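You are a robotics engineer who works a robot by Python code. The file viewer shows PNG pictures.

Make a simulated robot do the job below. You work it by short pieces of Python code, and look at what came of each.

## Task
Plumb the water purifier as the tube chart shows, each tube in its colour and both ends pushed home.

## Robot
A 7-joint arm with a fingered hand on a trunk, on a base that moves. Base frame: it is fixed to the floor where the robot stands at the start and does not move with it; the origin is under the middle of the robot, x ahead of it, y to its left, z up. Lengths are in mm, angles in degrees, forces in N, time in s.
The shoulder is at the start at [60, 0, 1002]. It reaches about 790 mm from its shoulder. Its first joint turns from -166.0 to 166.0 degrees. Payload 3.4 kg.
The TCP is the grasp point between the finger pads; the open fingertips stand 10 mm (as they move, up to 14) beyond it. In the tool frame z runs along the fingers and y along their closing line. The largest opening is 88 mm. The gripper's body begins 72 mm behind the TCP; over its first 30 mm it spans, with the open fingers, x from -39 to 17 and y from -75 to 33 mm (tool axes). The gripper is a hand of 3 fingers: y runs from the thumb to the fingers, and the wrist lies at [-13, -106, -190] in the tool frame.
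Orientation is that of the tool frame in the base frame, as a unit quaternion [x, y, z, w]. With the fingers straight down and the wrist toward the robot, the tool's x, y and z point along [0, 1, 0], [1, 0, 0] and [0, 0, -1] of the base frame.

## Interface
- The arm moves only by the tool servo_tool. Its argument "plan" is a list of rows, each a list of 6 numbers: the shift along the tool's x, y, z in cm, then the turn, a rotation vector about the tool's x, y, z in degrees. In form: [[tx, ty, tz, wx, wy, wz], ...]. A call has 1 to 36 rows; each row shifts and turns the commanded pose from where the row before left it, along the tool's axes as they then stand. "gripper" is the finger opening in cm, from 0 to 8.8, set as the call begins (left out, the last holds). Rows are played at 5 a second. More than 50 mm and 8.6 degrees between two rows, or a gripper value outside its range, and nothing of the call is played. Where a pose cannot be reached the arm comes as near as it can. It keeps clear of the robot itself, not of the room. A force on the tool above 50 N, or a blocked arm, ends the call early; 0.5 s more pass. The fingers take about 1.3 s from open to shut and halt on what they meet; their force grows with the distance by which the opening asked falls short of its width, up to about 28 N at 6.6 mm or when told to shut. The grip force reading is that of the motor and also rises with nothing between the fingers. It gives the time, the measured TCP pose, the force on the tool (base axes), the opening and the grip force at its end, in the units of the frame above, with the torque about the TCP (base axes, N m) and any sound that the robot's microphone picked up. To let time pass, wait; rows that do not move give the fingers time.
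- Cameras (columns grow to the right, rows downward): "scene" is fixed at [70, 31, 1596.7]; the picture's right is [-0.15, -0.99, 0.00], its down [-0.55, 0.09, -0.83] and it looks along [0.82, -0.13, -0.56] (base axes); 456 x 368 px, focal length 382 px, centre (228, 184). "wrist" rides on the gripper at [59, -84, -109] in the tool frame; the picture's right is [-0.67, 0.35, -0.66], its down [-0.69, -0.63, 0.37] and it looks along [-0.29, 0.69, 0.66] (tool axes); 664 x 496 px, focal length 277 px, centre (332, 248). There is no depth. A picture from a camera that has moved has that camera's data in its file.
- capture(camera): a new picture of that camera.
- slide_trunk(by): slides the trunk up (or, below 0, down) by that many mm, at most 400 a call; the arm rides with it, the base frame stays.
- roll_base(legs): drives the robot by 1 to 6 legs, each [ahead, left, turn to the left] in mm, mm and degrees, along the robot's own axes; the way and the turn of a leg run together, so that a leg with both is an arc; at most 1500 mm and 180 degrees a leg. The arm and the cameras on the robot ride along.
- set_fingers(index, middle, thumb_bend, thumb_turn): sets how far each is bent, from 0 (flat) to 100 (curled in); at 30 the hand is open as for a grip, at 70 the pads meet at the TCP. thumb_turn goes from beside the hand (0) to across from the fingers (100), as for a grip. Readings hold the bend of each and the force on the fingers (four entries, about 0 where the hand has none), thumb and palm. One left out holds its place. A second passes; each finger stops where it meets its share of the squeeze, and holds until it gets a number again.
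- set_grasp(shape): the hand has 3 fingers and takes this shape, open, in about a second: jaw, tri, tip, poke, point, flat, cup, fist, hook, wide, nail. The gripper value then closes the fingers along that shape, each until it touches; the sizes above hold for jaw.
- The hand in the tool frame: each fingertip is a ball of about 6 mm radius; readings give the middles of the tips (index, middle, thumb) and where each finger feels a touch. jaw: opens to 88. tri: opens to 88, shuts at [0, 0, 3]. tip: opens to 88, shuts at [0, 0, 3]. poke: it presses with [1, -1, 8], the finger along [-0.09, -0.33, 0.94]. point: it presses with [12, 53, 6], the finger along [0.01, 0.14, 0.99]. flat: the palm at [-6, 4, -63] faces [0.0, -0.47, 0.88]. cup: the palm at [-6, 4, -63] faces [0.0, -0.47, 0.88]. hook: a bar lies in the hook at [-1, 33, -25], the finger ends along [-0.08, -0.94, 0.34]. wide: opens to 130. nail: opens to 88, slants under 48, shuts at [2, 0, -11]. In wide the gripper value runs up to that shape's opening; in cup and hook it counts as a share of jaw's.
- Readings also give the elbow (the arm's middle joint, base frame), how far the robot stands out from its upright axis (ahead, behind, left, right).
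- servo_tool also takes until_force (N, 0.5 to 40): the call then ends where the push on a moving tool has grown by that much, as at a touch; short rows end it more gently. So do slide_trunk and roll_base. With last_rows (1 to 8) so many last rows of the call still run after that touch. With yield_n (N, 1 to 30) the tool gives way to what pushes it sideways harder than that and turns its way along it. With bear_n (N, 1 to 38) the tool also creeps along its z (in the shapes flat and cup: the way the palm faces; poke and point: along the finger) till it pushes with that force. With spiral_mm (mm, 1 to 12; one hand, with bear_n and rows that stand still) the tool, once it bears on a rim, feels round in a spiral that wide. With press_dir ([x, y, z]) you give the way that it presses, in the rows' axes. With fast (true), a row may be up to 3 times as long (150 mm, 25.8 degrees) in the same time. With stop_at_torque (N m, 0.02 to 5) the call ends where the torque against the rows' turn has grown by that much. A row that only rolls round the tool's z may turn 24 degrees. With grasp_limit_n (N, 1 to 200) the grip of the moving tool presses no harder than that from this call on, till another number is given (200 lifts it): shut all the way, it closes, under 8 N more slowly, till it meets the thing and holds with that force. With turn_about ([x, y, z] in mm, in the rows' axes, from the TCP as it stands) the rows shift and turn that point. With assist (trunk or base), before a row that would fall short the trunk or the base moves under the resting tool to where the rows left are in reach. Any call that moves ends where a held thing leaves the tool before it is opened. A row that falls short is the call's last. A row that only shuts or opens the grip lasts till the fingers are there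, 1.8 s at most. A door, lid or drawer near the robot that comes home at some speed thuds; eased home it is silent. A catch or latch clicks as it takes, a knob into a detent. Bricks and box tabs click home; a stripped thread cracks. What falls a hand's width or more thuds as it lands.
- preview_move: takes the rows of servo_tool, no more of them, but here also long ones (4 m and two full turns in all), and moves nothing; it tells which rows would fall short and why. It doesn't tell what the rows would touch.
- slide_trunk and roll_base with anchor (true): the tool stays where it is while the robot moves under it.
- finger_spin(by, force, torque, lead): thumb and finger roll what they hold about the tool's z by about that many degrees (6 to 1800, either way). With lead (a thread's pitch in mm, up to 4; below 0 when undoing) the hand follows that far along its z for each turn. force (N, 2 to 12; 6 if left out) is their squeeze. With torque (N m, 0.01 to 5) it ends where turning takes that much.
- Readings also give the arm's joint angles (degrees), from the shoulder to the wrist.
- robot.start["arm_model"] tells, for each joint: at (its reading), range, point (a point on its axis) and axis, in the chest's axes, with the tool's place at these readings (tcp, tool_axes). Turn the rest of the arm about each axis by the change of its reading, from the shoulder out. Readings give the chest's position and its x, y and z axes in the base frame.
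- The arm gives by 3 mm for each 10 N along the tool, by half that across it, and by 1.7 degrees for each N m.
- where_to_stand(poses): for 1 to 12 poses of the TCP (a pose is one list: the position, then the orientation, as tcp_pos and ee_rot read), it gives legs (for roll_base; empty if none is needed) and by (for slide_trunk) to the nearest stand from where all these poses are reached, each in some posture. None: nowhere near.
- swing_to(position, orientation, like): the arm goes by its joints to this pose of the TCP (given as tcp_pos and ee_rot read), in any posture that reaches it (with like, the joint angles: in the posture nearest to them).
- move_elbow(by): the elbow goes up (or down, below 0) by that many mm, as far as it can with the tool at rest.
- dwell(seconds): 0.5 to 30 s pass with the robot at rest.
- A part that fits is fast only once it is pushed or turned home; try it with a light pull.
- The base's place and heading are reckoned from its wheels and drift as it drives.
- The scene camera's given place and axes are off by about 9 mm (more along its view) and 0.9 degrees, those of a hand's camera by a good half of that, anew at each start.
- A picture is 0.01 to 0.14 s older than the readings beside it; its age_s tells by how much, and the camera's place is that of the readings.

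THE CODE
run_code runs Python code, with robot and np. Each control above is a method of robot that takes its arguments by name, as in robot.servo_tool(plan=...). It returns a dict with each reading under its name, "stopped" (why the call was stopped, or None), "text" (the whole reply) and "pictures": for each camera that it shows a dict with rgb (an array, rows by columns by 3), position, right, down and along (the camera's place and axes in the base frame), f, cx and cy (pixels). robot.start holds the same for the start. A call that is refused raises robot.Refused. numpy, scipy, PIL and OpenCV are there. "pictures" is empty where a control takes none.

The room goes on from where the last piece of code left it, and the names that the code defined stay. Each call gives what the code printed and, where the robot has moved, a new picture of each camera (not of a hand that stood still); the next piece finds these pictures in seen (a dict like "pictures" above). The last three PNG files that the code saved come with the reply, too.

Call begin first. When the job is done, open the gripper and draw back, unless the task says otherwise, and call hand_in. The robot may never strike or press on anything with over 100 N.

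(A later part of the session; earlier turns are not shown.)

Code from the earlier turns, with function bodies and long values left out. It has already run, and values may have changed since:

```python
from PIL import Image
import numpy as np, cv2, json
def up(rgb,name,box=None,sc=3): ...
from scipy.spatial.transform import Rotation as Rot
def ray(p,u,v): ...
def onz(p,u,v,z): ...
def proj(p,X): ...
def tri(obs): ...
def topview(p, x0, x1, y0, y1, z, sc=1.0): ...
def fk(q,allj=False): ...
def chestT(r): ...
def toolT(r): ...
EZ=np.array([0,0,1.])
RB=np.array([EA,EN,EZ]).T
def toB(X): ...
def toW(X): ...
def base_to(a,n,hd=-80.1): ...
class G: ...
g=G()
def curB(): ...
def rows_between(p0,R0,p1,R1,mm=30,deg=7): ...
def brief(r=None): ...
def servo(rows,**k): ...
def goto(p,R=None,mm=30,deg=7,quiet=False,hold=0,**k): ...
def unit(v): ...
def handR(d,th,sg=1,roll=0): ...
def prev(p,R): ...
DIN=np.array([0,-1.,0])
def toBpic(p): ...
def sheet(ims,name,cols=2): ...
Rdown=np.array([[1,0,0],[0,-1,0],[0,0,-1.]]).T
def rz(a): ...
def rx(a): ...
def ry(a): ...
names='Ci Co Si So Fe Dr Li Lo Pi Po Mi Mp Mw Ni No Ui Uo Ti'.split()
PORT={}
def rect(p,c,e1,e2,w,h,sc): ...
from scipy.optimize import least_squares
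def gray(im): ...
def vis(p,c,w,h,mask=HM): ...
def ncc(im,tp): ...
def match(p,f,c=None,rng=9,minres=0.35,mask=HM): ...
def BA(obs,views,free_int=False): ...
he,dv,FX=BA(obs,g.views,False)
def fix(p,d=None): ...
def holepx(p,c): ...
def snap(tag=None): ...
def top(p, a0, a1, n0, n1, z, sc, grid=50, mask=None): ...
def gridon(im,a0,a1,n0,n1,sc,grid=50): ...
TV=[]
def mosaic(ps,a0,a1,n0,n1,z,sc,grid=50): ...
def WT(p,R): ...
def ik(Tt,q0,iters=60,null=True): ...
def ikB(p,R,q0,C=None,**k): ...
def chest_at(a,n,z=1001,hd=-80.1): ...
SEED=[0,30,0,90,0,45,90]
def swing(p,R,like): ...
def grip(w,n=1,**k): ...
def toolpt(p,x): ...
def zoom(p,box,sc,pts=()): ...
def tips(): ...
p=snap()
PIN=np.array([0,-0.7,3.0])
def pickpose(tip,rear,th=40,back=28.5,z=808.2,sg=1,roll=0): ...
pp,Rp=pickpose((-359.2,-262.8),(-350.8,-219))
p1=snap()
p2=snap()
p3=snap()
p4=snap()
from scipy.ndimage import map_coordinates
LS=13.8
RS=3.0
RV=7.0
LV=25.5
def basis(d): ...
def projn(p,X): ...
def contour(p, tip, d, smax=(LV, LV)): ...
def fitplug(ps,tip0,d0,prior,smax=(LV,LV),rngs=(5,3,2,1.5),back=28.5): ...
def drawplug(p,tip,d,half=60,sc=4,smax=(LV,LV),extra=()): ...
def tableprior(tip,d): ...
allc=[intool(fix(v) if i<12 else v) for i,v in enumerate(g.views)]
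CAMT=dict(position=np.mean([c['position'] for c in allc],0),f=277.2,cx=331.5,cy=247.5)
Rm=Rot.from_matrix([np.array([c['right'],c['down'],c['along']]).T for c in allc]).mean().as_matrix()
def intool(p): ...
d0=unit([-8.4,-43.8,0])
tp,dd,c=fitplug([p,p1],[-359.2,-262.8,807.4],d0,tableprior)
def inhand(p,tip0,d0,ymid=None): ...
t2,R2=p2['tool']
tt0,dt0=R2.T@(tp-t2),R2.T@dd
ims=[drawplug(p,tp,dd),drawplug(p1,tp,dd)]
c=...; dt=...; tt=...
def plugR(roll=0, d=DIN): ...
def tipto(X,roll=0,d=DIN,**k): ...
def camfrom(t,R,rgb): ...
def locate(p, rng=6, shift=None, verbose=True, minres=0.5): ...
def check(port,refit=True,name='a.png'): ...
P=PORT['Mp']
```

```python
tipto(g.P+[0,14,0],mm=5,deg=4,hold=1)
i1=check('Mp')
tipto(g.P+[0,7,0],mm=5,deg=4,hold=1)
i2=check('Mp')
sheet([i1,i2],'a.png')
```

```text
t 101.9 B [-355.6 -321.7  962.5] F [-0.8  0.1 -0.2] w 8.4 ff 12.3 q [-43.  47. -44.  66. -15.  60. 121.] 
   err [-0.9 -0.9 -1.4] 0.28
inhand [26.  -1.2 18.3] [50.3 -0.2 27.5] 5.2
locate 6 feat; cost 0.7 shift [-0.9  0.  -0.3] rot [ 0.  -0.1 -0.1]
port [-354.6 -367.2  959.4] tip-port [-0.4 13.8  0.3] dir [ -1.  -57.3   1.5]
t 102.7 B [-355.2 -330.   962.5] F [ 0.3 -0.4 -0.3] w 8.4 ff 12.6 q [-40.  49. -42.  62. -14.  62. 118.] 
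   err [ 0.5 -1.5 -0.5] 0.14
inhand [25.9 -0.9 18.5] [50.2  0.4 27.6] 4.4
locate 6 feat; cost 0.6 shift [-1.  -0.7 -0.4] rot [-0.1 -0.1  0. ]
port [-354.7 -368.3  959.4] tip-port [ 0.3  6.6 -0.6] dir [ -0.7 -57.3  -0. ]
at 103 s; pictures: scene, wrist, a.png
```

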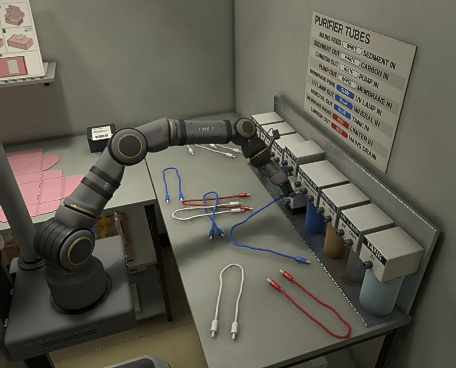

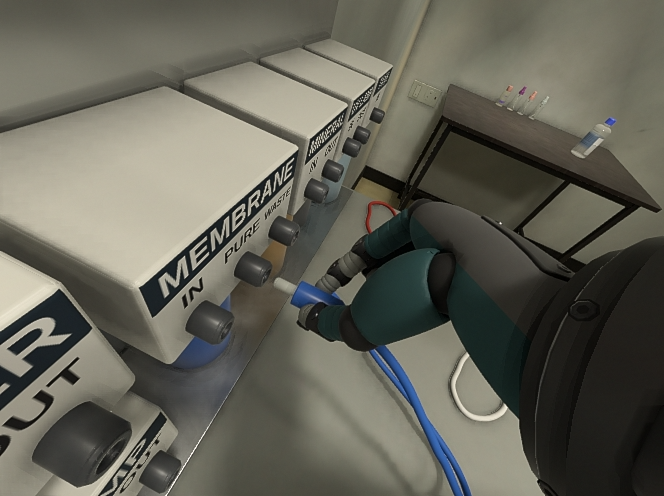

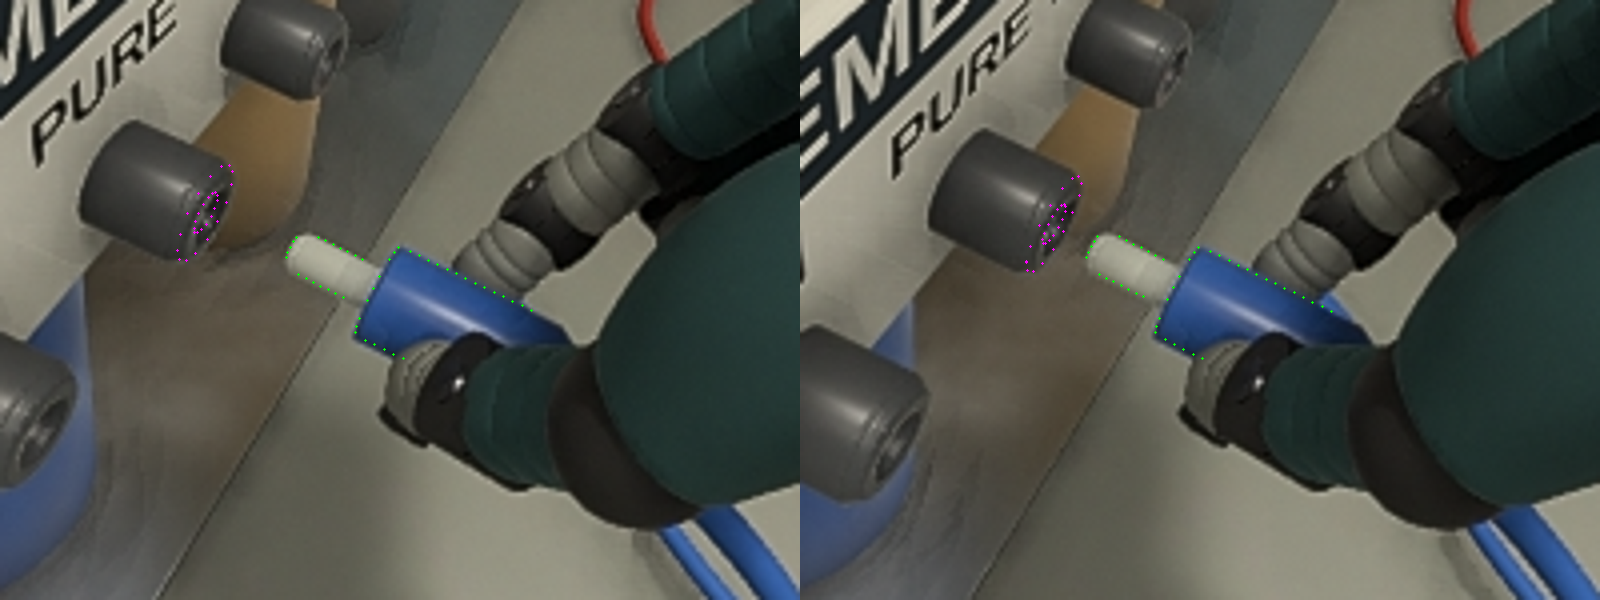

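```python
def rel(dv,n=1,hold=0,**k):
    R=curB()[1];st=R.T@np.array(dv,float)/n/10
    return servo([[float(x) for x in st]+[0,0,0]]*n+[[0]*6]*hold,**k)
def snd(): 
    return [l for l in g.r['text'].split('\n') if 'sound' in l or 'click' in l or 'hear' in l]
def st():
    t,R=curB();print('tip-port',t+R@g.tip-g.P,'F',np.array(g.r.get('mean force',g.r['force']))@RB,'w',g.r['gripper_width'],'ff',g.r['finger_force'],snd(),(g.r['stopped'] or '')[:60])
rel([-0.3,-2,0.6],1,1);st()
rel([0,-10,0],7,2,until_force=5);st()
i1=check('Mp')
rel([0,-10,0],7,2,until_force=8);st()
i2=check('Mp')
print(g.r['text'])
sheet([i1,i2],'a.png')
```

```text
tip-port [-1.5  6.1  1.6] F [-1.2  0.2 -0.2] w 8.4 ff 12.5 [] 
tip-port [-0.3  0.8  3.3] F [ 0.7  1.5 -0.5] w 7.9 ff 23.7 [] stopped in row 6: the force on the tool changed by as much a
inhand [26.1  1.7 17. ] [52.3  3.9 23. ] 13.7
locate 5 feat; cost 0.5 shift [-0.2 -0.1  1. ] rot [-0.1 -0.  -0. ]
port [-354.1 -367.7  960.9] tip-port [-3.6  0.7  3.1] dir [ -4.2 -56.9   5. ]
tip-port [-4.8 -1.8  3.5] F [-0.3  6.4  0.3] w 8.0 ff 27.6 [] stopped in row 6: the force on the tool changed by as much a
inhand [21.9  1.6 18.3] [49.   3.4 29.5] 8.9
locate 5 feat; cost 0.6 shift [-0.7 -0.7  0.4] rot [-0.1 -0.1 -0.1]
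port [-354.5 -368.2  960.3] tip-port [-4.1  1.7  1.1] dir [ -3.8 -57.1  -2.3]
time: 109.0
tcp_pos: [924.6, -275.3, 966.8]
ee_rot: [0.739, -0.626, 0.19, 0.16]
force: [-1.4, 6.3, 0.3]
wrist_torque: [0.02, 0.01, 0.01]
gripper_width: 8.0
finger_force: 27.6
shape: tip
bend: [66.0, 100.0, 65.0, 100.0]
finger forces: [25.1, 0.0, 0.0, 0.0, 25.2, 0.0]
fingertips: [[1.0, 9.3, 3.5], [-6.6, -2.1, -50.4], [1.4, -9.1, 2.6]]
touch: [[0.0, 7.4, 2.9], -, [0.8, -7.3, 2.2]]
joint angles: [-37.7, 50.7, -41.4, 57.5, -12.9, 63.5, 117.3]
elbow: [923.8, 140.6, 1142.0]
joints allow a turn about the tool's z of: [20.0, -200.0]
trunk travel left (down, up): [-472.0, 118.0]
robot x, y, heading: [765.3, 364.0, -80.1]
stands out: [668.0, 270.0, 279.0, 267.0]
chest position: [769.7, 366.7, 998.2]
chest axes: [[0.1668, -0.986, 0.0007], [0.986, 0.1668, -0.0009], [0.0008, 0.0009, 1.0]]
stopped in row 6: the force on the tool changed by as much as was asked; the commanded pose now lies on the row's line, as far along as the tool got
at 110 s; pictures: scene, wrist, a.png
```

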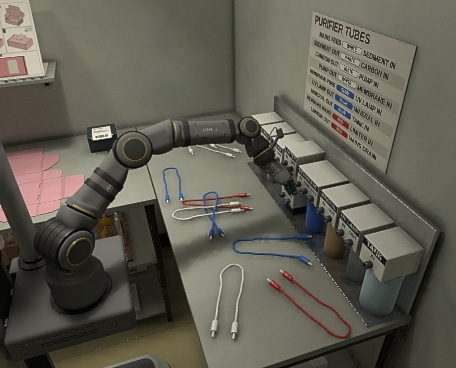

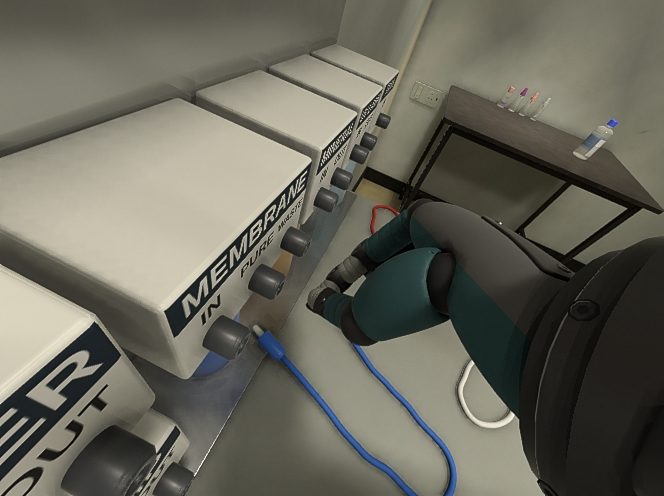

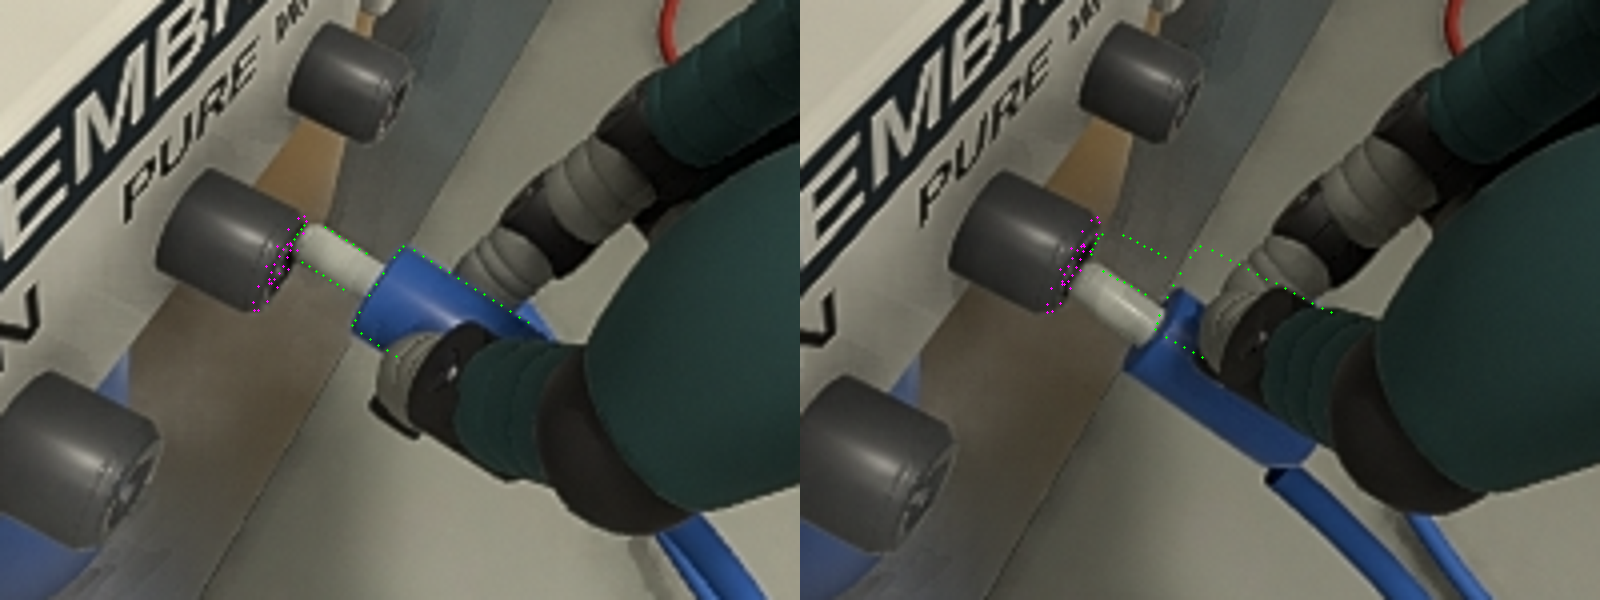

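```python
rel([0,25,0],3,1,gripper=3.0);brief()
def true_tool(verbose=False):
    p=snap();f=locate(p,verbose=verbose);t,R=p['tool']
    P=PORT['Mp'];return t+(P-f(P)),t
t0,m0=true_tool();cmd=np.zeros(3)
for dv,n,h,kw in [([0,0,0],1,2,{}),([0,0,0],1,4,{}),([0,-2,0],1,1,{}),([0,0,0],1,2,{}),([0,-2,0],1,2,{}),([0,-5,0],4,2,dict(until_force=5)),([0,-5,0],4,2,{}),([0,0,-1],1,2,{}),([0,0,-1],1,2,{}),([0,0,1],1,2,{}),([0,0,1],1,2,{}),([1,0,0],1,2,{}),([1,0,0],1,2,{}),([-1,0,0],1,2,{}),([-1,0,0],1,2,{}),([0,14,0],3,2,{}),([0,-14,0],10,0,dict(until_force=5)),([0,0,0],1,2,{})]:
    rel(dv,n,h,**kw);cmd=cmd+dv;t,m=true_tool()
    print(g.r['time'],'cmd',cmd,'cam-cmd',t-t0-cmd,'read-cmd',m-m0-cmd,np.array(g.r['chest position']))
```

```text
t 111.0 B [-356.7 -314.8  963.7] F [ 0.9 -0.2 -0.6] w 27.0 ff 0.1 q [-44.  45. -44.  69. -15.  60. 120.] 
111.7 cmd [0. 0. 0.] cam-cmd [-0.   0.1 -0.2] read-cmd [-0.1  0.1 -0.3] [769.8 366.1 998.2]
112.8 cmd [0. 0. 0.] cam-cmd [-0.   0.1 -0.2] read-cmd [-0.1  0.1 -0.3] [769.8 366.1 998.2]
113.7 cmd [ 0. -2.  0.] cam-cmd [ 0.3 -0.2  0. ] read-cmd [1.1 0.5 0. ] [769.8 366.1 998.2]
114.3 cmd [ 0. -2.  0.] cam-cmd [ 0.5 -0.4 -0.1] read-cmd [1.2 0.5 0. ] [769.8 366.1 998.2]
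115.0 cmd [ 0. -4.  0.] cam-cmd [ 0.8 -0.3  0.6] read-cmd [1.3 1.  0.5] [769.8 366.1 998.2]
116.4 cmd [ 0. -9.  0.] cam-cmd [-0.4 -0.1  1.1] read-cmd [-1.4  0.5  2.9] [769.8 366.1 998.2]
117.7 cmd [  0. -14.   0.] cam-cmd [-0.3  0.4  1. ] read-cmd [-0.9  1.7  1.2] [769.8 366.1 998.2]
118.4 cmd [  0. -14.  -1.] cam-cmd [-0.3  0.6  0.9] read-cmd [-0.3  2.1  1.1] [769.8 366.1 998.2]
119.1 cmd [  0. -14.  -2.] cam-cmd [0.5 0.5 0.3] read-cmd [0.1 1.7 0.4] [769.8 366.1 998.2]
119.8 cmd [  0. -14.  -1.] cam-cmd [0.2 0.  0.7] read-cmd [1.2 1.3 2.2] [769.8 366.1 998.2]
120.5 cmd [  0. -14.   0.] cam-cmd [-0.   0.2  0.4] read-cmd [-1.2  0.6  1. ] [769.8 366.1 998.2]
121.2 cmd [  1. -14.   0.] cam-cmd [-0.   0.2 -0. ] read-cmd [0.4 1.7 0.2] [769.8 366.1 998.2]
122.3 cmd [  2. -14.   0.] cam-cmd [ 0.4 -0.3  0.6] read-cmd [0.4 1.7 0.6] [769.8 366.1 998.2]
123.2 cmd [  1. -14.   0.] cam-cmd [-0.1 -0.3  0.7] read-cmd [-0.5  0.3  1.5] [769.8 366.1 998.2]
123.9 cmd [  0. -14.   0.] cam-cmd [ 0.9 -0.2  0.6] read-cmd [0.6 0.4 1.5] [769.8 366.1 998.2]
125.0 cmd [0. 0. 0.] cam-cmd [-0.6 -0.1  0.8] read-cmd [-1.4  0.5  1.8] [769.8 366.1 998.2]
127.4 cmd [  0. -14.   0.] cam-cmd [ 0.8  0.5 -0.4] read-cmd [0.5 1.  0.5] [769.8 366.  998.2]
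128.0 cmd [  0. -14.   0.] cam-cmd [ 0.6  0.2 -0. ] read-cmd [0.3 0.8 0.8] [769.8 366.1 998.2]
at 128 s; pictures: scene, wrist
```

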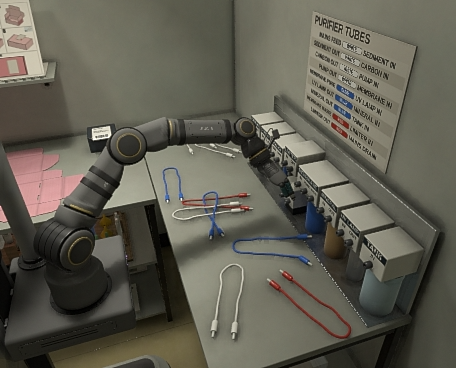

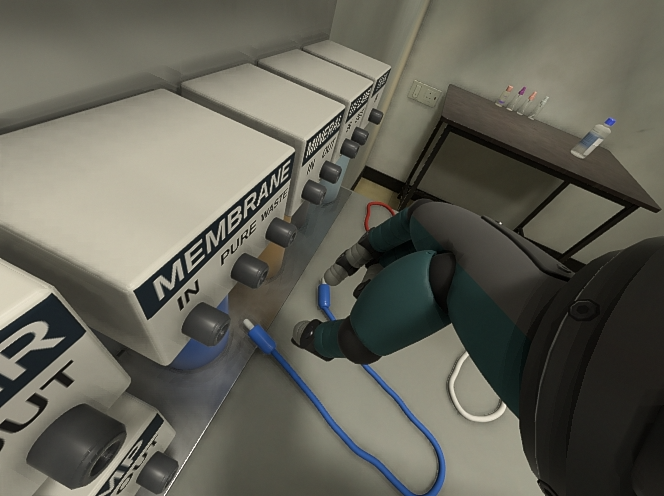

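```python
goto([-400,-270,940],handR(DIN,40),quiet=True)
goto([-440,-290,900],handR(DIN,40),hold=2)
pa=snap()
goto([-510,-290,900],handR(DIN,40),hold=2)
pb=snap()
sheet([top(pa,-520,-300,-380,-200,807.4,3.5,20),top(pb,-520,-300,-380,-200,807.4,3.5,20)],'a.png')
```

```text
t 130.1 B [-440.1 -291.3  900.1] F [ 0.  -0.5  0.2] w 27.0 ff 0.1 q [-51.  44. -55.  99. -25.  26. 138.] 
   err [-0.1 -1.3  0.1] 0.38
t 131.4 B [-511.6 -286.3  901.6] F [0.3 0.1 0.4] w 27.0 ff 0.2 q [-42.  42. -55. 101. -25.  19. 132.] 
   err [-1.6  3.7  1.6] 0.26
at 131 s; pictures: scene, wrist, a.png
```

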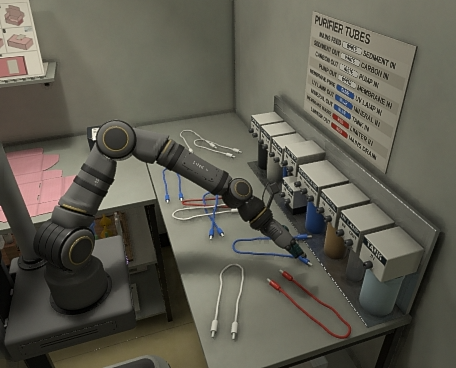

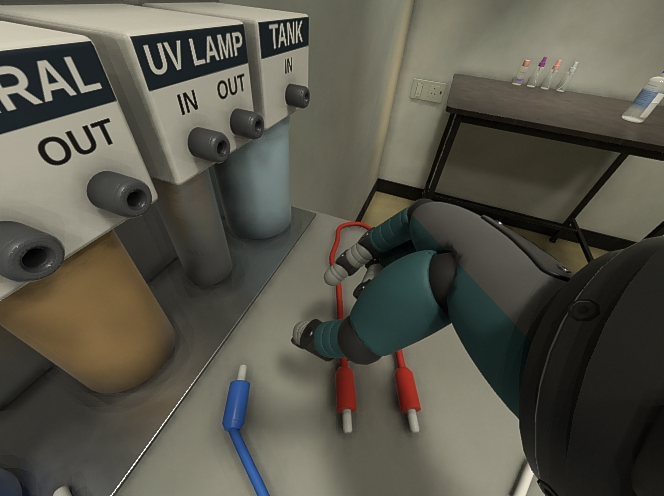

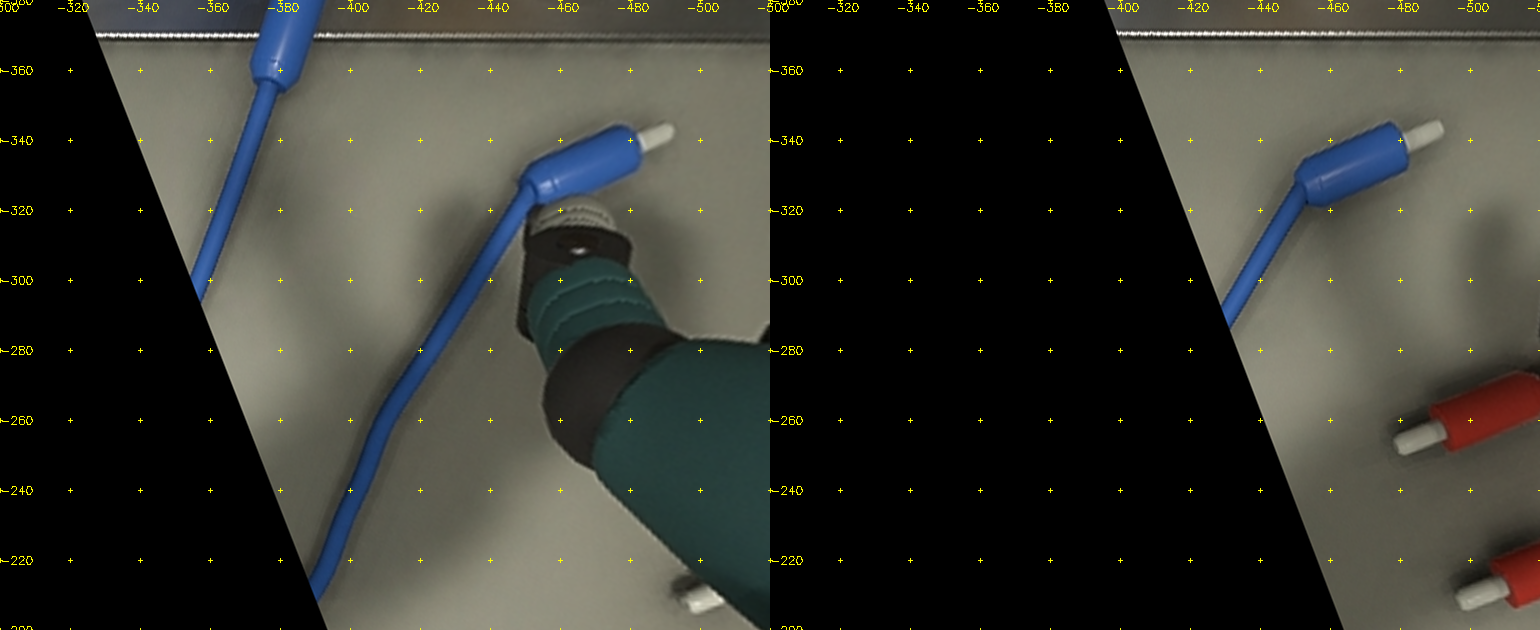

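```python
HS=[((0,14,3),9),((0,-14,3),9),((3,28,-20),11),((0,-30,-20),12),((3,40,-45),13),((0,-40,-45),18),((-10,38,-45),13),((-8,25,-75),22),((-11,-5,-87),29),((-11,-45,-87),29),((-12,-55,-120),38),((-13,-80,-155),42),((-13,-106,-190),48),((66,-96,-122),26),((40,-90,-135),16)]
BOX=[((-699,-470,943),(82,-383,1011)),((-283,-470,963),(-202,-383,1031)),((-283,-470,800),(-202,-383,911)),((-720,-520,800),(100,-398,950)),((-720,-520,800),(100,-455,1075)),((-2000,-700,0),(2000,-505,2500)),((585,-700,0),(900,2000,2500))]
for n in names: BOX.append((tuple(PORT[n]+[-8,-16,-8]),tuple(PORT[n]+[8,0,8])))
BL=np.array([b[0] for b in BOX],float);BH=np.array([b[1] for b in BOX],float)
def clear(p,R,skip=2):
    best=(1e9,None,None)
    for i,(c,rad) in enumerate(HS):
        X=np.array(p)+R@np.array(c,float)-g.shift
        d=np.linalg.norm(np.maximum(np.maximum(BL-X,X-BH),0),axis=1)-rad;j=int(d.argmin())
        if i>=skip:
            if d[j]<best[0]: best=(round(float(d[j]),1),i,j)
            if i>=4 and X[2]-800.5-rad<best[0]: best=(round(float(X[2]-800.5-rad),1),i,'table')
    return best
print(clear(*curB()), clear(np.array([-355,-340,962.]),handR(DIN,29)))
goto([-420,-150,930],rz(0)@handR(rz(60)@DIN,10),hold=2)
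pa=snap()
Image.fromarray(top(pa,-600,-200,-420,20,803.5,2.2,20)).save('a.png')
```

```text
(86.5, 2, 22) (25.9, 2, 19)
t 133.9 B [-418.9 -150.4  929.3] F [-0.1  0.  -0.1] w 27.0 ff 0.2 q [-52.  -4. -51. 127. -38.  23.  64.] 
   err [ 1.1 -0.4 -0.7] 0.33
at 134 s; pictures: scene, wrist, a.png
```

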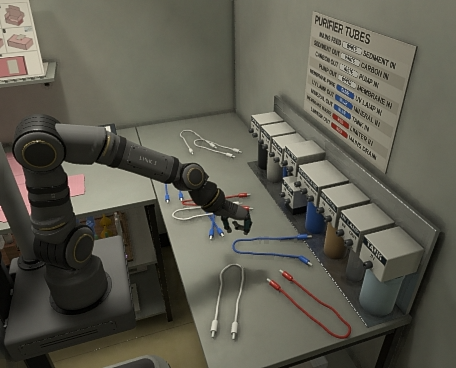

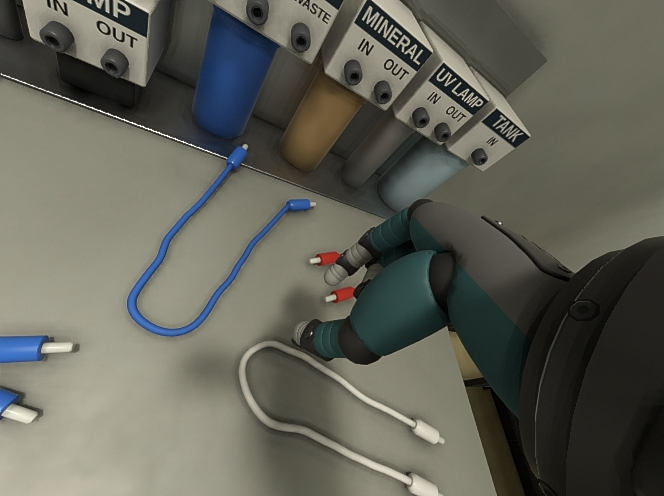

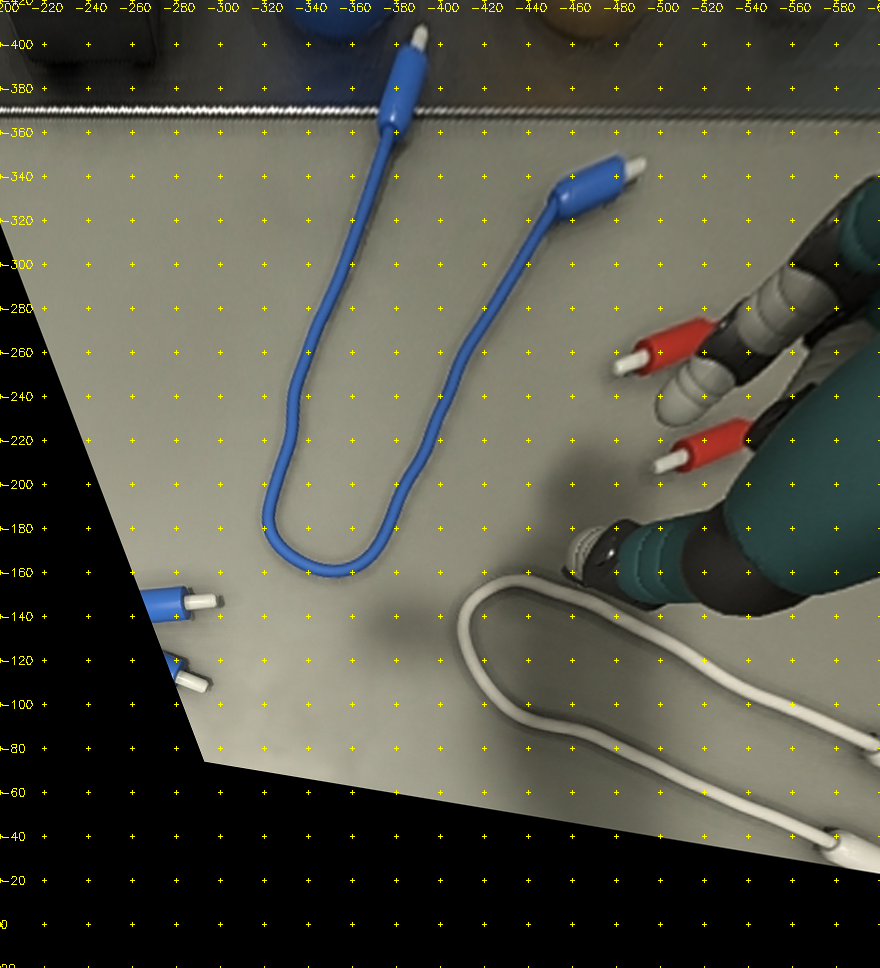

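```python
def touchdown(xy,R,z0=822,z1=803,f=2.0):
    goto([xy[0],xy[1],z0],R,quiet=True,hold=1)
    rel([0,0,z1-z0],int((z0-z1)/1.5),0,until_force=f);brief()
R=rz(0)@Rdown
goto([-352,-161,880],R,quiet=True,gripper=2.6)
touchdown((-352,-161),R)
grip(0,2,grasp_limit_n=6);print(g.r['gripper_width'],g.r['finger forces'])
rel([0,0,4],2,1);brief()
rel([-8,150,0],15,1);brief()
rel([0,0,-3],2,0,gripper=2.6);rel([0,0,0],1,2)
rel([0,0,60],4);
goto([-420,-150,930],handR(rz(60)@DIN,10),hold=2)
pa=snap()
Image.fromarray(top(pa,-600,-200,-420,20,805,2.0,20)).save('a.png')
```

```text
t 139.2 B [-349.2 -163.7  809.6] F [ 0.1 -0.   0.5] w 24.4 ff 0.2 q [-18.  19. -12. 127.  14.  -2.  -6.] STOP:stopped in row 11: the force on the tool changed by as much as was asked; the commanded pose now lies on the row's line, as far along as the tool got
0.2 [0.1, 0.0, 0.1, 0.0, 0.0, 0.0]
t 141.8 B [-351.7 -163.9  813.4] F [-0.2 -0.9 -0.3] w 0.2 ff 6.2 q [-20.  18. -14. 127.  14.  -2.  -6.] 
t 144.6 B [-354.9  -78.6  813. ] F [ 0.3 -1.2 -0.4] w 0.2 ff 6.1 q [-33.   4. -25. 147.  23.  -8. -16.] 
t 150.6 B [-419.1 -149.   928.3] F [-0.1  0.4  0.5] w 25.7 ff 0.0 q [ -52.   -5.  -52.  127.  143.  -23. -118.] 
   err [ 0.9  1.  -1.7] 0.29
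at 151 s; pictures: scene, wrist, a.png
```

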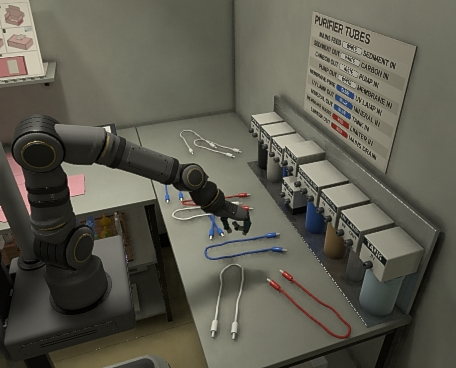

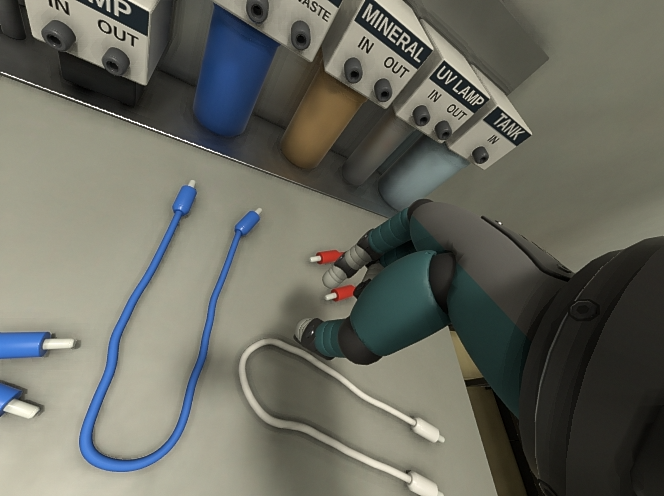

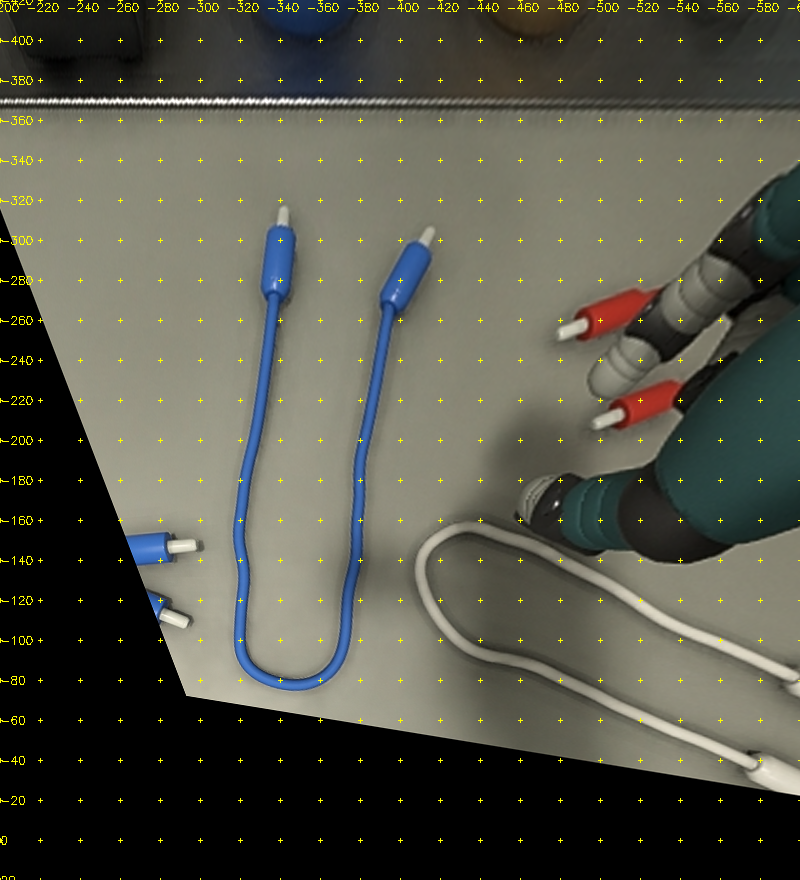

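```python
def repost(p,R,seed=SEED):
    q,e,pts=ikB(p,R,seed);q0=np.array(g.r['joint angles']);C=chestT(g.r)
    path=np.array([toB((C@fk(q0+(q-q0)*t))[:3,3]) for t in np.linspace(0,1,11)])
    print('to',q.round(0),round(e,1),'path min',path.min(0),'max',path.max(0))
    if e<2 and path[:,2].min()>930 and path[:,1].min()>-290: swing(p,R,q)
    else: print('not swung')
goto([-400,-130,1080],handR(rz(30)@DIN,20),quiet=True)
repost(np.array([-380,-150,1080.]),handR(DIN,25))
PV=[]
for p_,R_ in (([-420,-290,900],handR(DIN,40)),([-390,-300,860],handR(DIN,40)),([-345,-285,850],handR(rz(-5)@DIN,40))):
    goto(p_,R_,hold=2);PV.append(snap());print(clear(*curB()))
tp,dd,c=fitplug(PV[:2],[-341.5,-315,807.4],[-4,-45,0],tableprior);print(tp,dd*57.3,c)
sheet([drawplug(p,tp,dd,half=50,sc=5) for p in PV],'a.png',3)
```

```text
to [-26.  -1.  -4. 100. -44.  78. 128.] 0.0 path min [-400.8 -237.1 1058.8] max [-169.  -131.7 1244.8]
t 156.8 B [-378.7 -149.5 1079.7] F [0.7 0.2 0.3] w 25.6 ff 0.1 q [-20.  -1.   2. 100. -44.  78. 128.] 
t 158.9 B [-419.8 -290.5  900.2] F [-0.8  0.2 -0.5] w 25.6 ff 0.1 q [-21.  32. -11.  97. -64.  44. 162.] 
   err [ 0.2 -0.5  0.2] 0.59
(83.0, 2, 20)
t 159.8 B [-391.2 -300.2  859.4] F [-0.1 -0.1 -0.6] w 25.6 ff 0.0 q [-24.  40. -11.  93. -66.  44. 169.] 
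   err [-1.2 -0.2 -0.6] 0.24
(73.2, 13, 14)
t 160.8 B [-346.2 -285.1  848.2] F [-0.  -0.1  0. ] w 25.6 ff 0.0 q [-29.  43.  -9.  90. -61.  53. 173.] 
   err [-1.2 -0.1 -1.8] 0.38
(62.6, 6, 'table')
[-343.  -314.6  809.4] [ -6.5 -56.9   0.9] 49.403782490224756
at 161 s; pictures: scene, wrist, a.png
```

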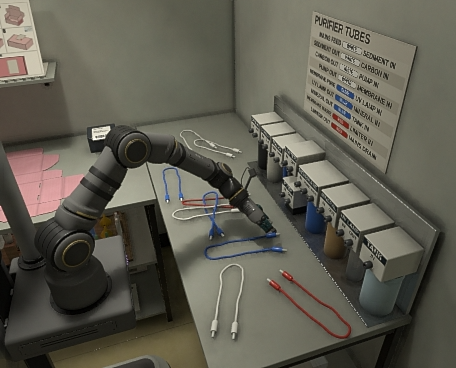

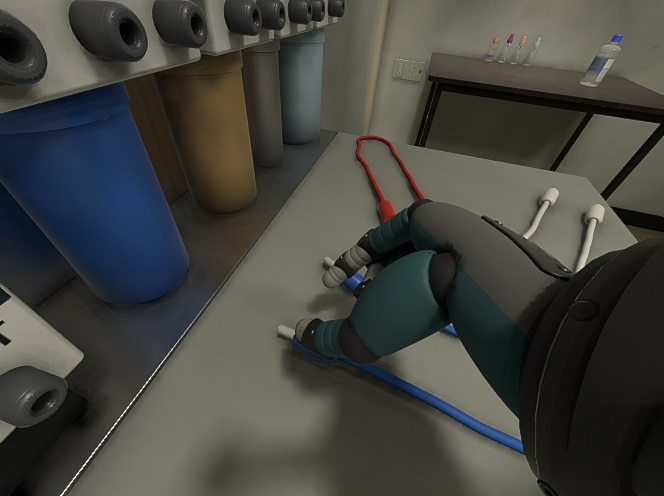

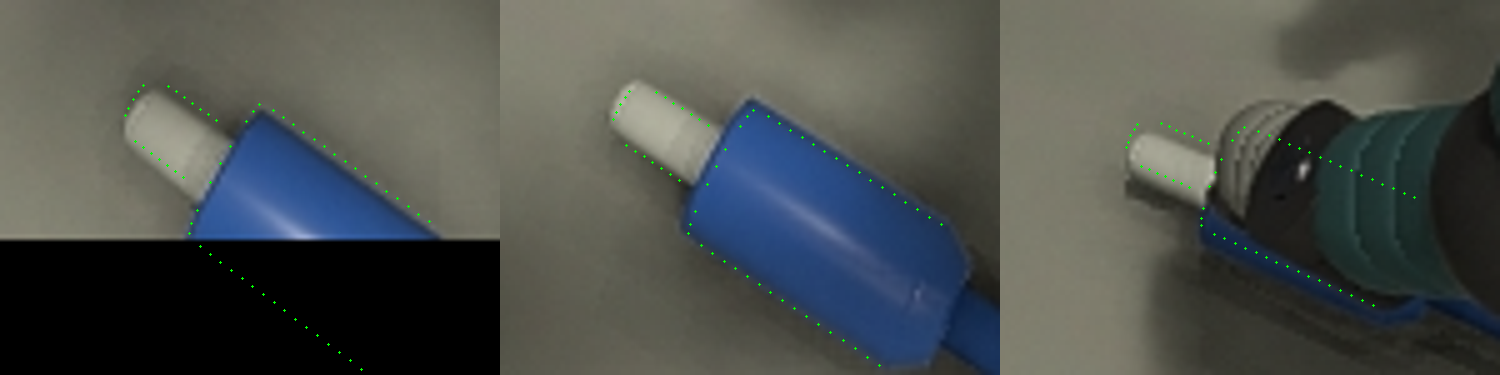

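```python
def edges(p,tip,d,smax,rg=2.5):
    im=cv2.GaussianBlur(np.asarray(p['rgb']).astype(np.float32),(0,0),0.6)
    P,N=contour(p,tip,d,smax);uv=projn(p,P);nn=projn(p,P+N*0.1)-uv;k=np.linalg.norm(nn,axis=1)/0.1;nn/=np.linalg.norm(nn,axis=1)[:,None]
    ts=np.arange(-rg-0.5,rg+0.51,0.25);S=uv[:,None]+nn[:,None]*ts[None,:,None]
    c=np.stack([map_coordinates(im[...,j],[S[...,1],S[...,0]],order=1,mode='nearest') for j in range(3)],-1)
    gr=np.linalg.norm(c[:,4:]-c[:,:-4],axis=-1);tt=ts[2:-2];j=gr.argmax(1);gm=gr.max(1)
    ww=np.clip(gr-0.7*gm[:,None],0,None)*(np.abs(tt[None]-tt[j][:,None])<1.1);t=(ww*tt).sum(1)/(ww.sum(1)+1e-9)
    return t/k,gm
def tight(tip,d): return [((tip-d*26)[2]-807.7)/0.03,d[2]*57.3/0.1]
ns=len(np.arange(2.5,LS-3,1.2))
for pic,t0_,d0_,sm in ((PV[1],[-343,-314.6,807.7],[-6.5,-56.9,0],(22,22)),(p,[-359.7,-262,807.7],[-11,-56,0],(22,22)),(p1,[-359.7,-262,807.7],[-11,-56,0],(22,10)),(p2,[-359.7,-262,807.7],[-11,-56,0],(22,14)),(TV[1],[-406,-254,807.7],[-11,-56,0],(22,22))):
    tp_,dd_,c=fitplug([pic],t0_,d0_,tight,smax=sm);e,gm=edges(pic,tp_,dd_,sm)
    n1=len(np.arange(1.5,sm[0],1.5));n2=len(np.arange(1.5,sm[1],1.5));parts=np.split(e,np.cumsum([ns,n1,ns,n2,5]))
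    with np.printoptions(precision=2): print(tp_,round(c,1),np.array([np.median(x) for x in parts]))
```

```text
[-343.85 -315.8   807.7 ] 7.0 [-0.31  0.18 -0.13  0.38 -0.2   0.08]
[-359.39 -262.09  807.7 ] 6.7 [-0.33  0.18 -0.22  0.37 -0.17  0.08]
[-358.51 -261.3   807.7 ] 5.6 [-0.14  0.08 -0.16  0.7  -0.3   0.14]
[-358.51 -261.92  807.7 ] 10.2 [-0.14  0.13 -0.15  0.94 -0.3   0.13]
[-405.15 -250.68  807.7 ] 8.4 [-0.52  0.42 -0.54  0.4  -0.26  0.12]
at 161 s; pictures: none, as the robot has not moved
```

```python
RV=7.35;RS=2.9;LS=13.5
def snap(tag=None):
    c=robot.capture(camera='wrist');p=camfrom(*curB(),c['pictures']['wrist']['rgb']);p['tag']=tag;p['ft']=np.array(g.r['fingertips']);g.last=p;return p
def tableprior(tip,d): return [((tip-d*26)[2]-807.7)/0.1,d[2]*57.3/0.5]
def approach(tip,rear,th=40,back=29,w=28,sg=1,fit=True,name='a.png',hi=45):
    pp,Rp=pickpose(tip,rear,th,back,sg=sg);print('clear',clear(pp,Rp),clear(pp+[0,0,hi],Rp))
    goto(pp+[0,0,hi],Rp,quiet=True,gripper=w/10)
    goto(pp+[0,0,11],Rp,hold=2,mm=15,quiet=True);brief()
    p=snap();d=unit([tip[0]-rear[0],tip[1]-rear[1],0]);tp=np.array([tip[0],tip[1],807.7])
    if fit: tp,d,c=fitplug([p],tp,d,tableprior,smax=(22,8),rngs=(7,4,2,1.5));print('fit',tp,d*57.3,round(c,1))
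    g.pl=(tp,d,th,back,sg);im=drawplug(p,tp,d,half=75,sc=4,smax=(22,8))
    if name: Image.fromarray(im).save(name)
    return im
def grasp(lim=11,lift=25,name='a.png',press=2.5):
    tp,d,th,back,sg=g.pl
    pp,Rp=pickpose(tp,tp-d,th,back,sg=sg)
    goto(pp+[0,0,5],Rp,mm=4,quiet=True,hold=1)
    rel([0,0,-9],9,0,until_force=press);brief()
    t,R=curB();p2=snap()
    grip(0,3,grasp_limit_n=lim);print('w',g.r['gripper_width'],g.r['finger forces'],g.r['fingertips'],g.r.get('touch'))
    rel([0,0,lift],max(1,int(lift/7)),2);p=snap()
    t_=np.radians(th);d0=np.array([sg*np.cos(t_),0,np.sin(t_)]);tip0=PIN+d0*back+np.array([-sg*np.sin(t_),0,np.cos(t_)])*0.5
    g.tip,g.dir=tip0,d0
    if sg>0: g.tip,g.dir,c=inhand(p,tip0,d0);print('inhand',g.tip,g.dir*57.3,round(c,1),'w',g.r['gripper_width'],g.r['finger_force'])
    im=np.hstack([drawplug(intool(p2),tip0,d0,half=60,smax=(22,8)),drawplug(intool(p),g.tip,g.dir,half=60,smax=(22,8))])
    if name: Image.fromarray(im).save(name)
    return im
i1=approach((-343.8,-315.8),(-338.7,-271.5))
i2=grasp(name='b.png')
```

```text
clear (25.0, 6, 'table') (70.0, 6, 'table')
t 162.7 B [-340.8 -284.4  824.5] F [-0.2 -1.   0.4] w 26.9 ff 0.1 q [-36.  49. -17.  86. -54.  51. 172.] 
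fit [-343.6 -314.4  807.8] [ -7.1 -56.9   0.2] 1.9
t 166.4 B [-339.9 -282.3  809.3] F [ 0.  -0.4  1.5] w 30.2 ff 0.0 q [-38.  51. -20.  87. -51.  49. 173.] STOP:stopped in row 9: the force on the tool changed by as much as was asked; the commanded pose now lies on the row's line, as far along as the tool got
w 8.8 [9.3, 0.1, 0.0, 0.0, 10.3, 0.0] [[0.8, 11.8, 3.8], [-7.0, -3.2, -42.9], [0.8, -10.2, 3.1]] [[0.9, 9.0, 4.1], None, [-0.1, -6.7, 4.0]]
inhand [24.1  0.2 22.9] [46.  -1.  34.1] 5.5 w 7.8 5.3
at 169 s; pictures: scene, wrist, a.png, b.png
```

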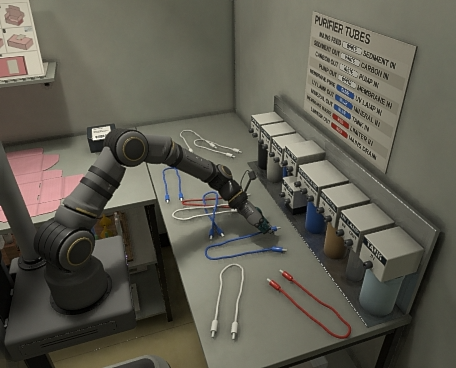

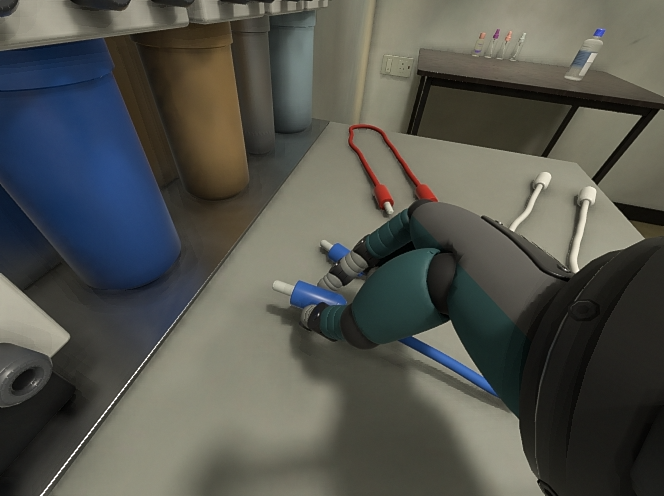

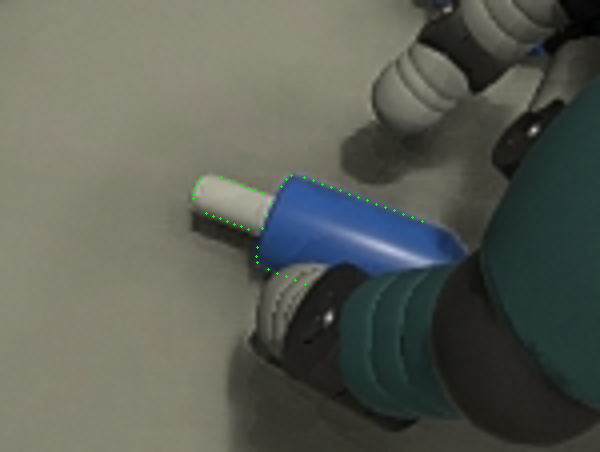

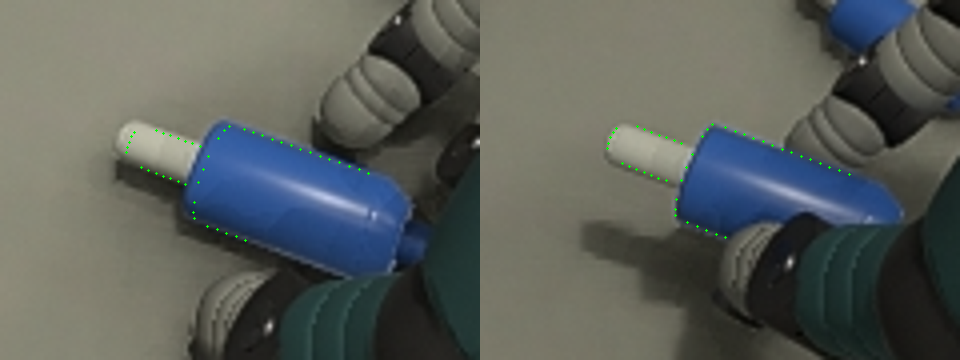

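```python
ims=[]
for i in range(4):
    rel([0,0,0],1,4);p=snap();tt,dt,c=inhand(p,g.tip,g.dir)
    print(g.r['time'],g.r['gripper_width'],g.r['finger_force'],g.r['finger forces'],g.r['fingertips'][::2],g.r['touch'][::2],tt,dt*57.3)
    ims.append(zoom(p,(260,240,380,350),4))
ims+= [zoom(p3,(260,240,380,350),4),zoom(p4,(260,240,380,350),4)]
sheet(ims,'a.png',3)
```

```text
170.4 7.5 5.2 [5.1, 0.0, 0.0, 0.0, 5.1, 0.0] [[0.8, 11.8, 3.8], [2.5, -10.6, 2.7]] [[1.7, 7.7, 4.5], [1.5, -7.4, 4.3]] [25.1  1.  22.4] [46.9  0.4 32.9]
171.5 7.5 5.1 [5.2, 0.0, 0.1, 0.1, 5.1, 0.0] [[0.8, 11.8, 3.8], [2.5, -10.6, 2.7]] [[1.6, 7.6, 3.9], [1.0, -6.7, 4.5]] [25.1  1.  22.4] [46.9  0.4 32.9]
172.6 7.5 5.5 [5.2, 0.1, 0.1, 0.0, 5.2, 0.0] [[0.8, 11.8, 3.8], [2.5, -10.6, 2.7]] [[0.8, 8.7, 4.2], [0.7, -6.9, 3.7]] [25.1  1.  22.4] [46.9  0.5 32.9]
173.7 7.5 5.4 [5.2, 0.0, 0.0, 0.0, 5.1, 0.1] [[0.8, 11.8, 3.8], [2.5, -10.6, 2.7]] [[0.3, 7.7, 4.5], [0.9, -7.3, 4.4]] [25.1  1.  22.4] [46.9  0.4 32.9]
at 174 s; pictures: scene, wrist, a.png
```

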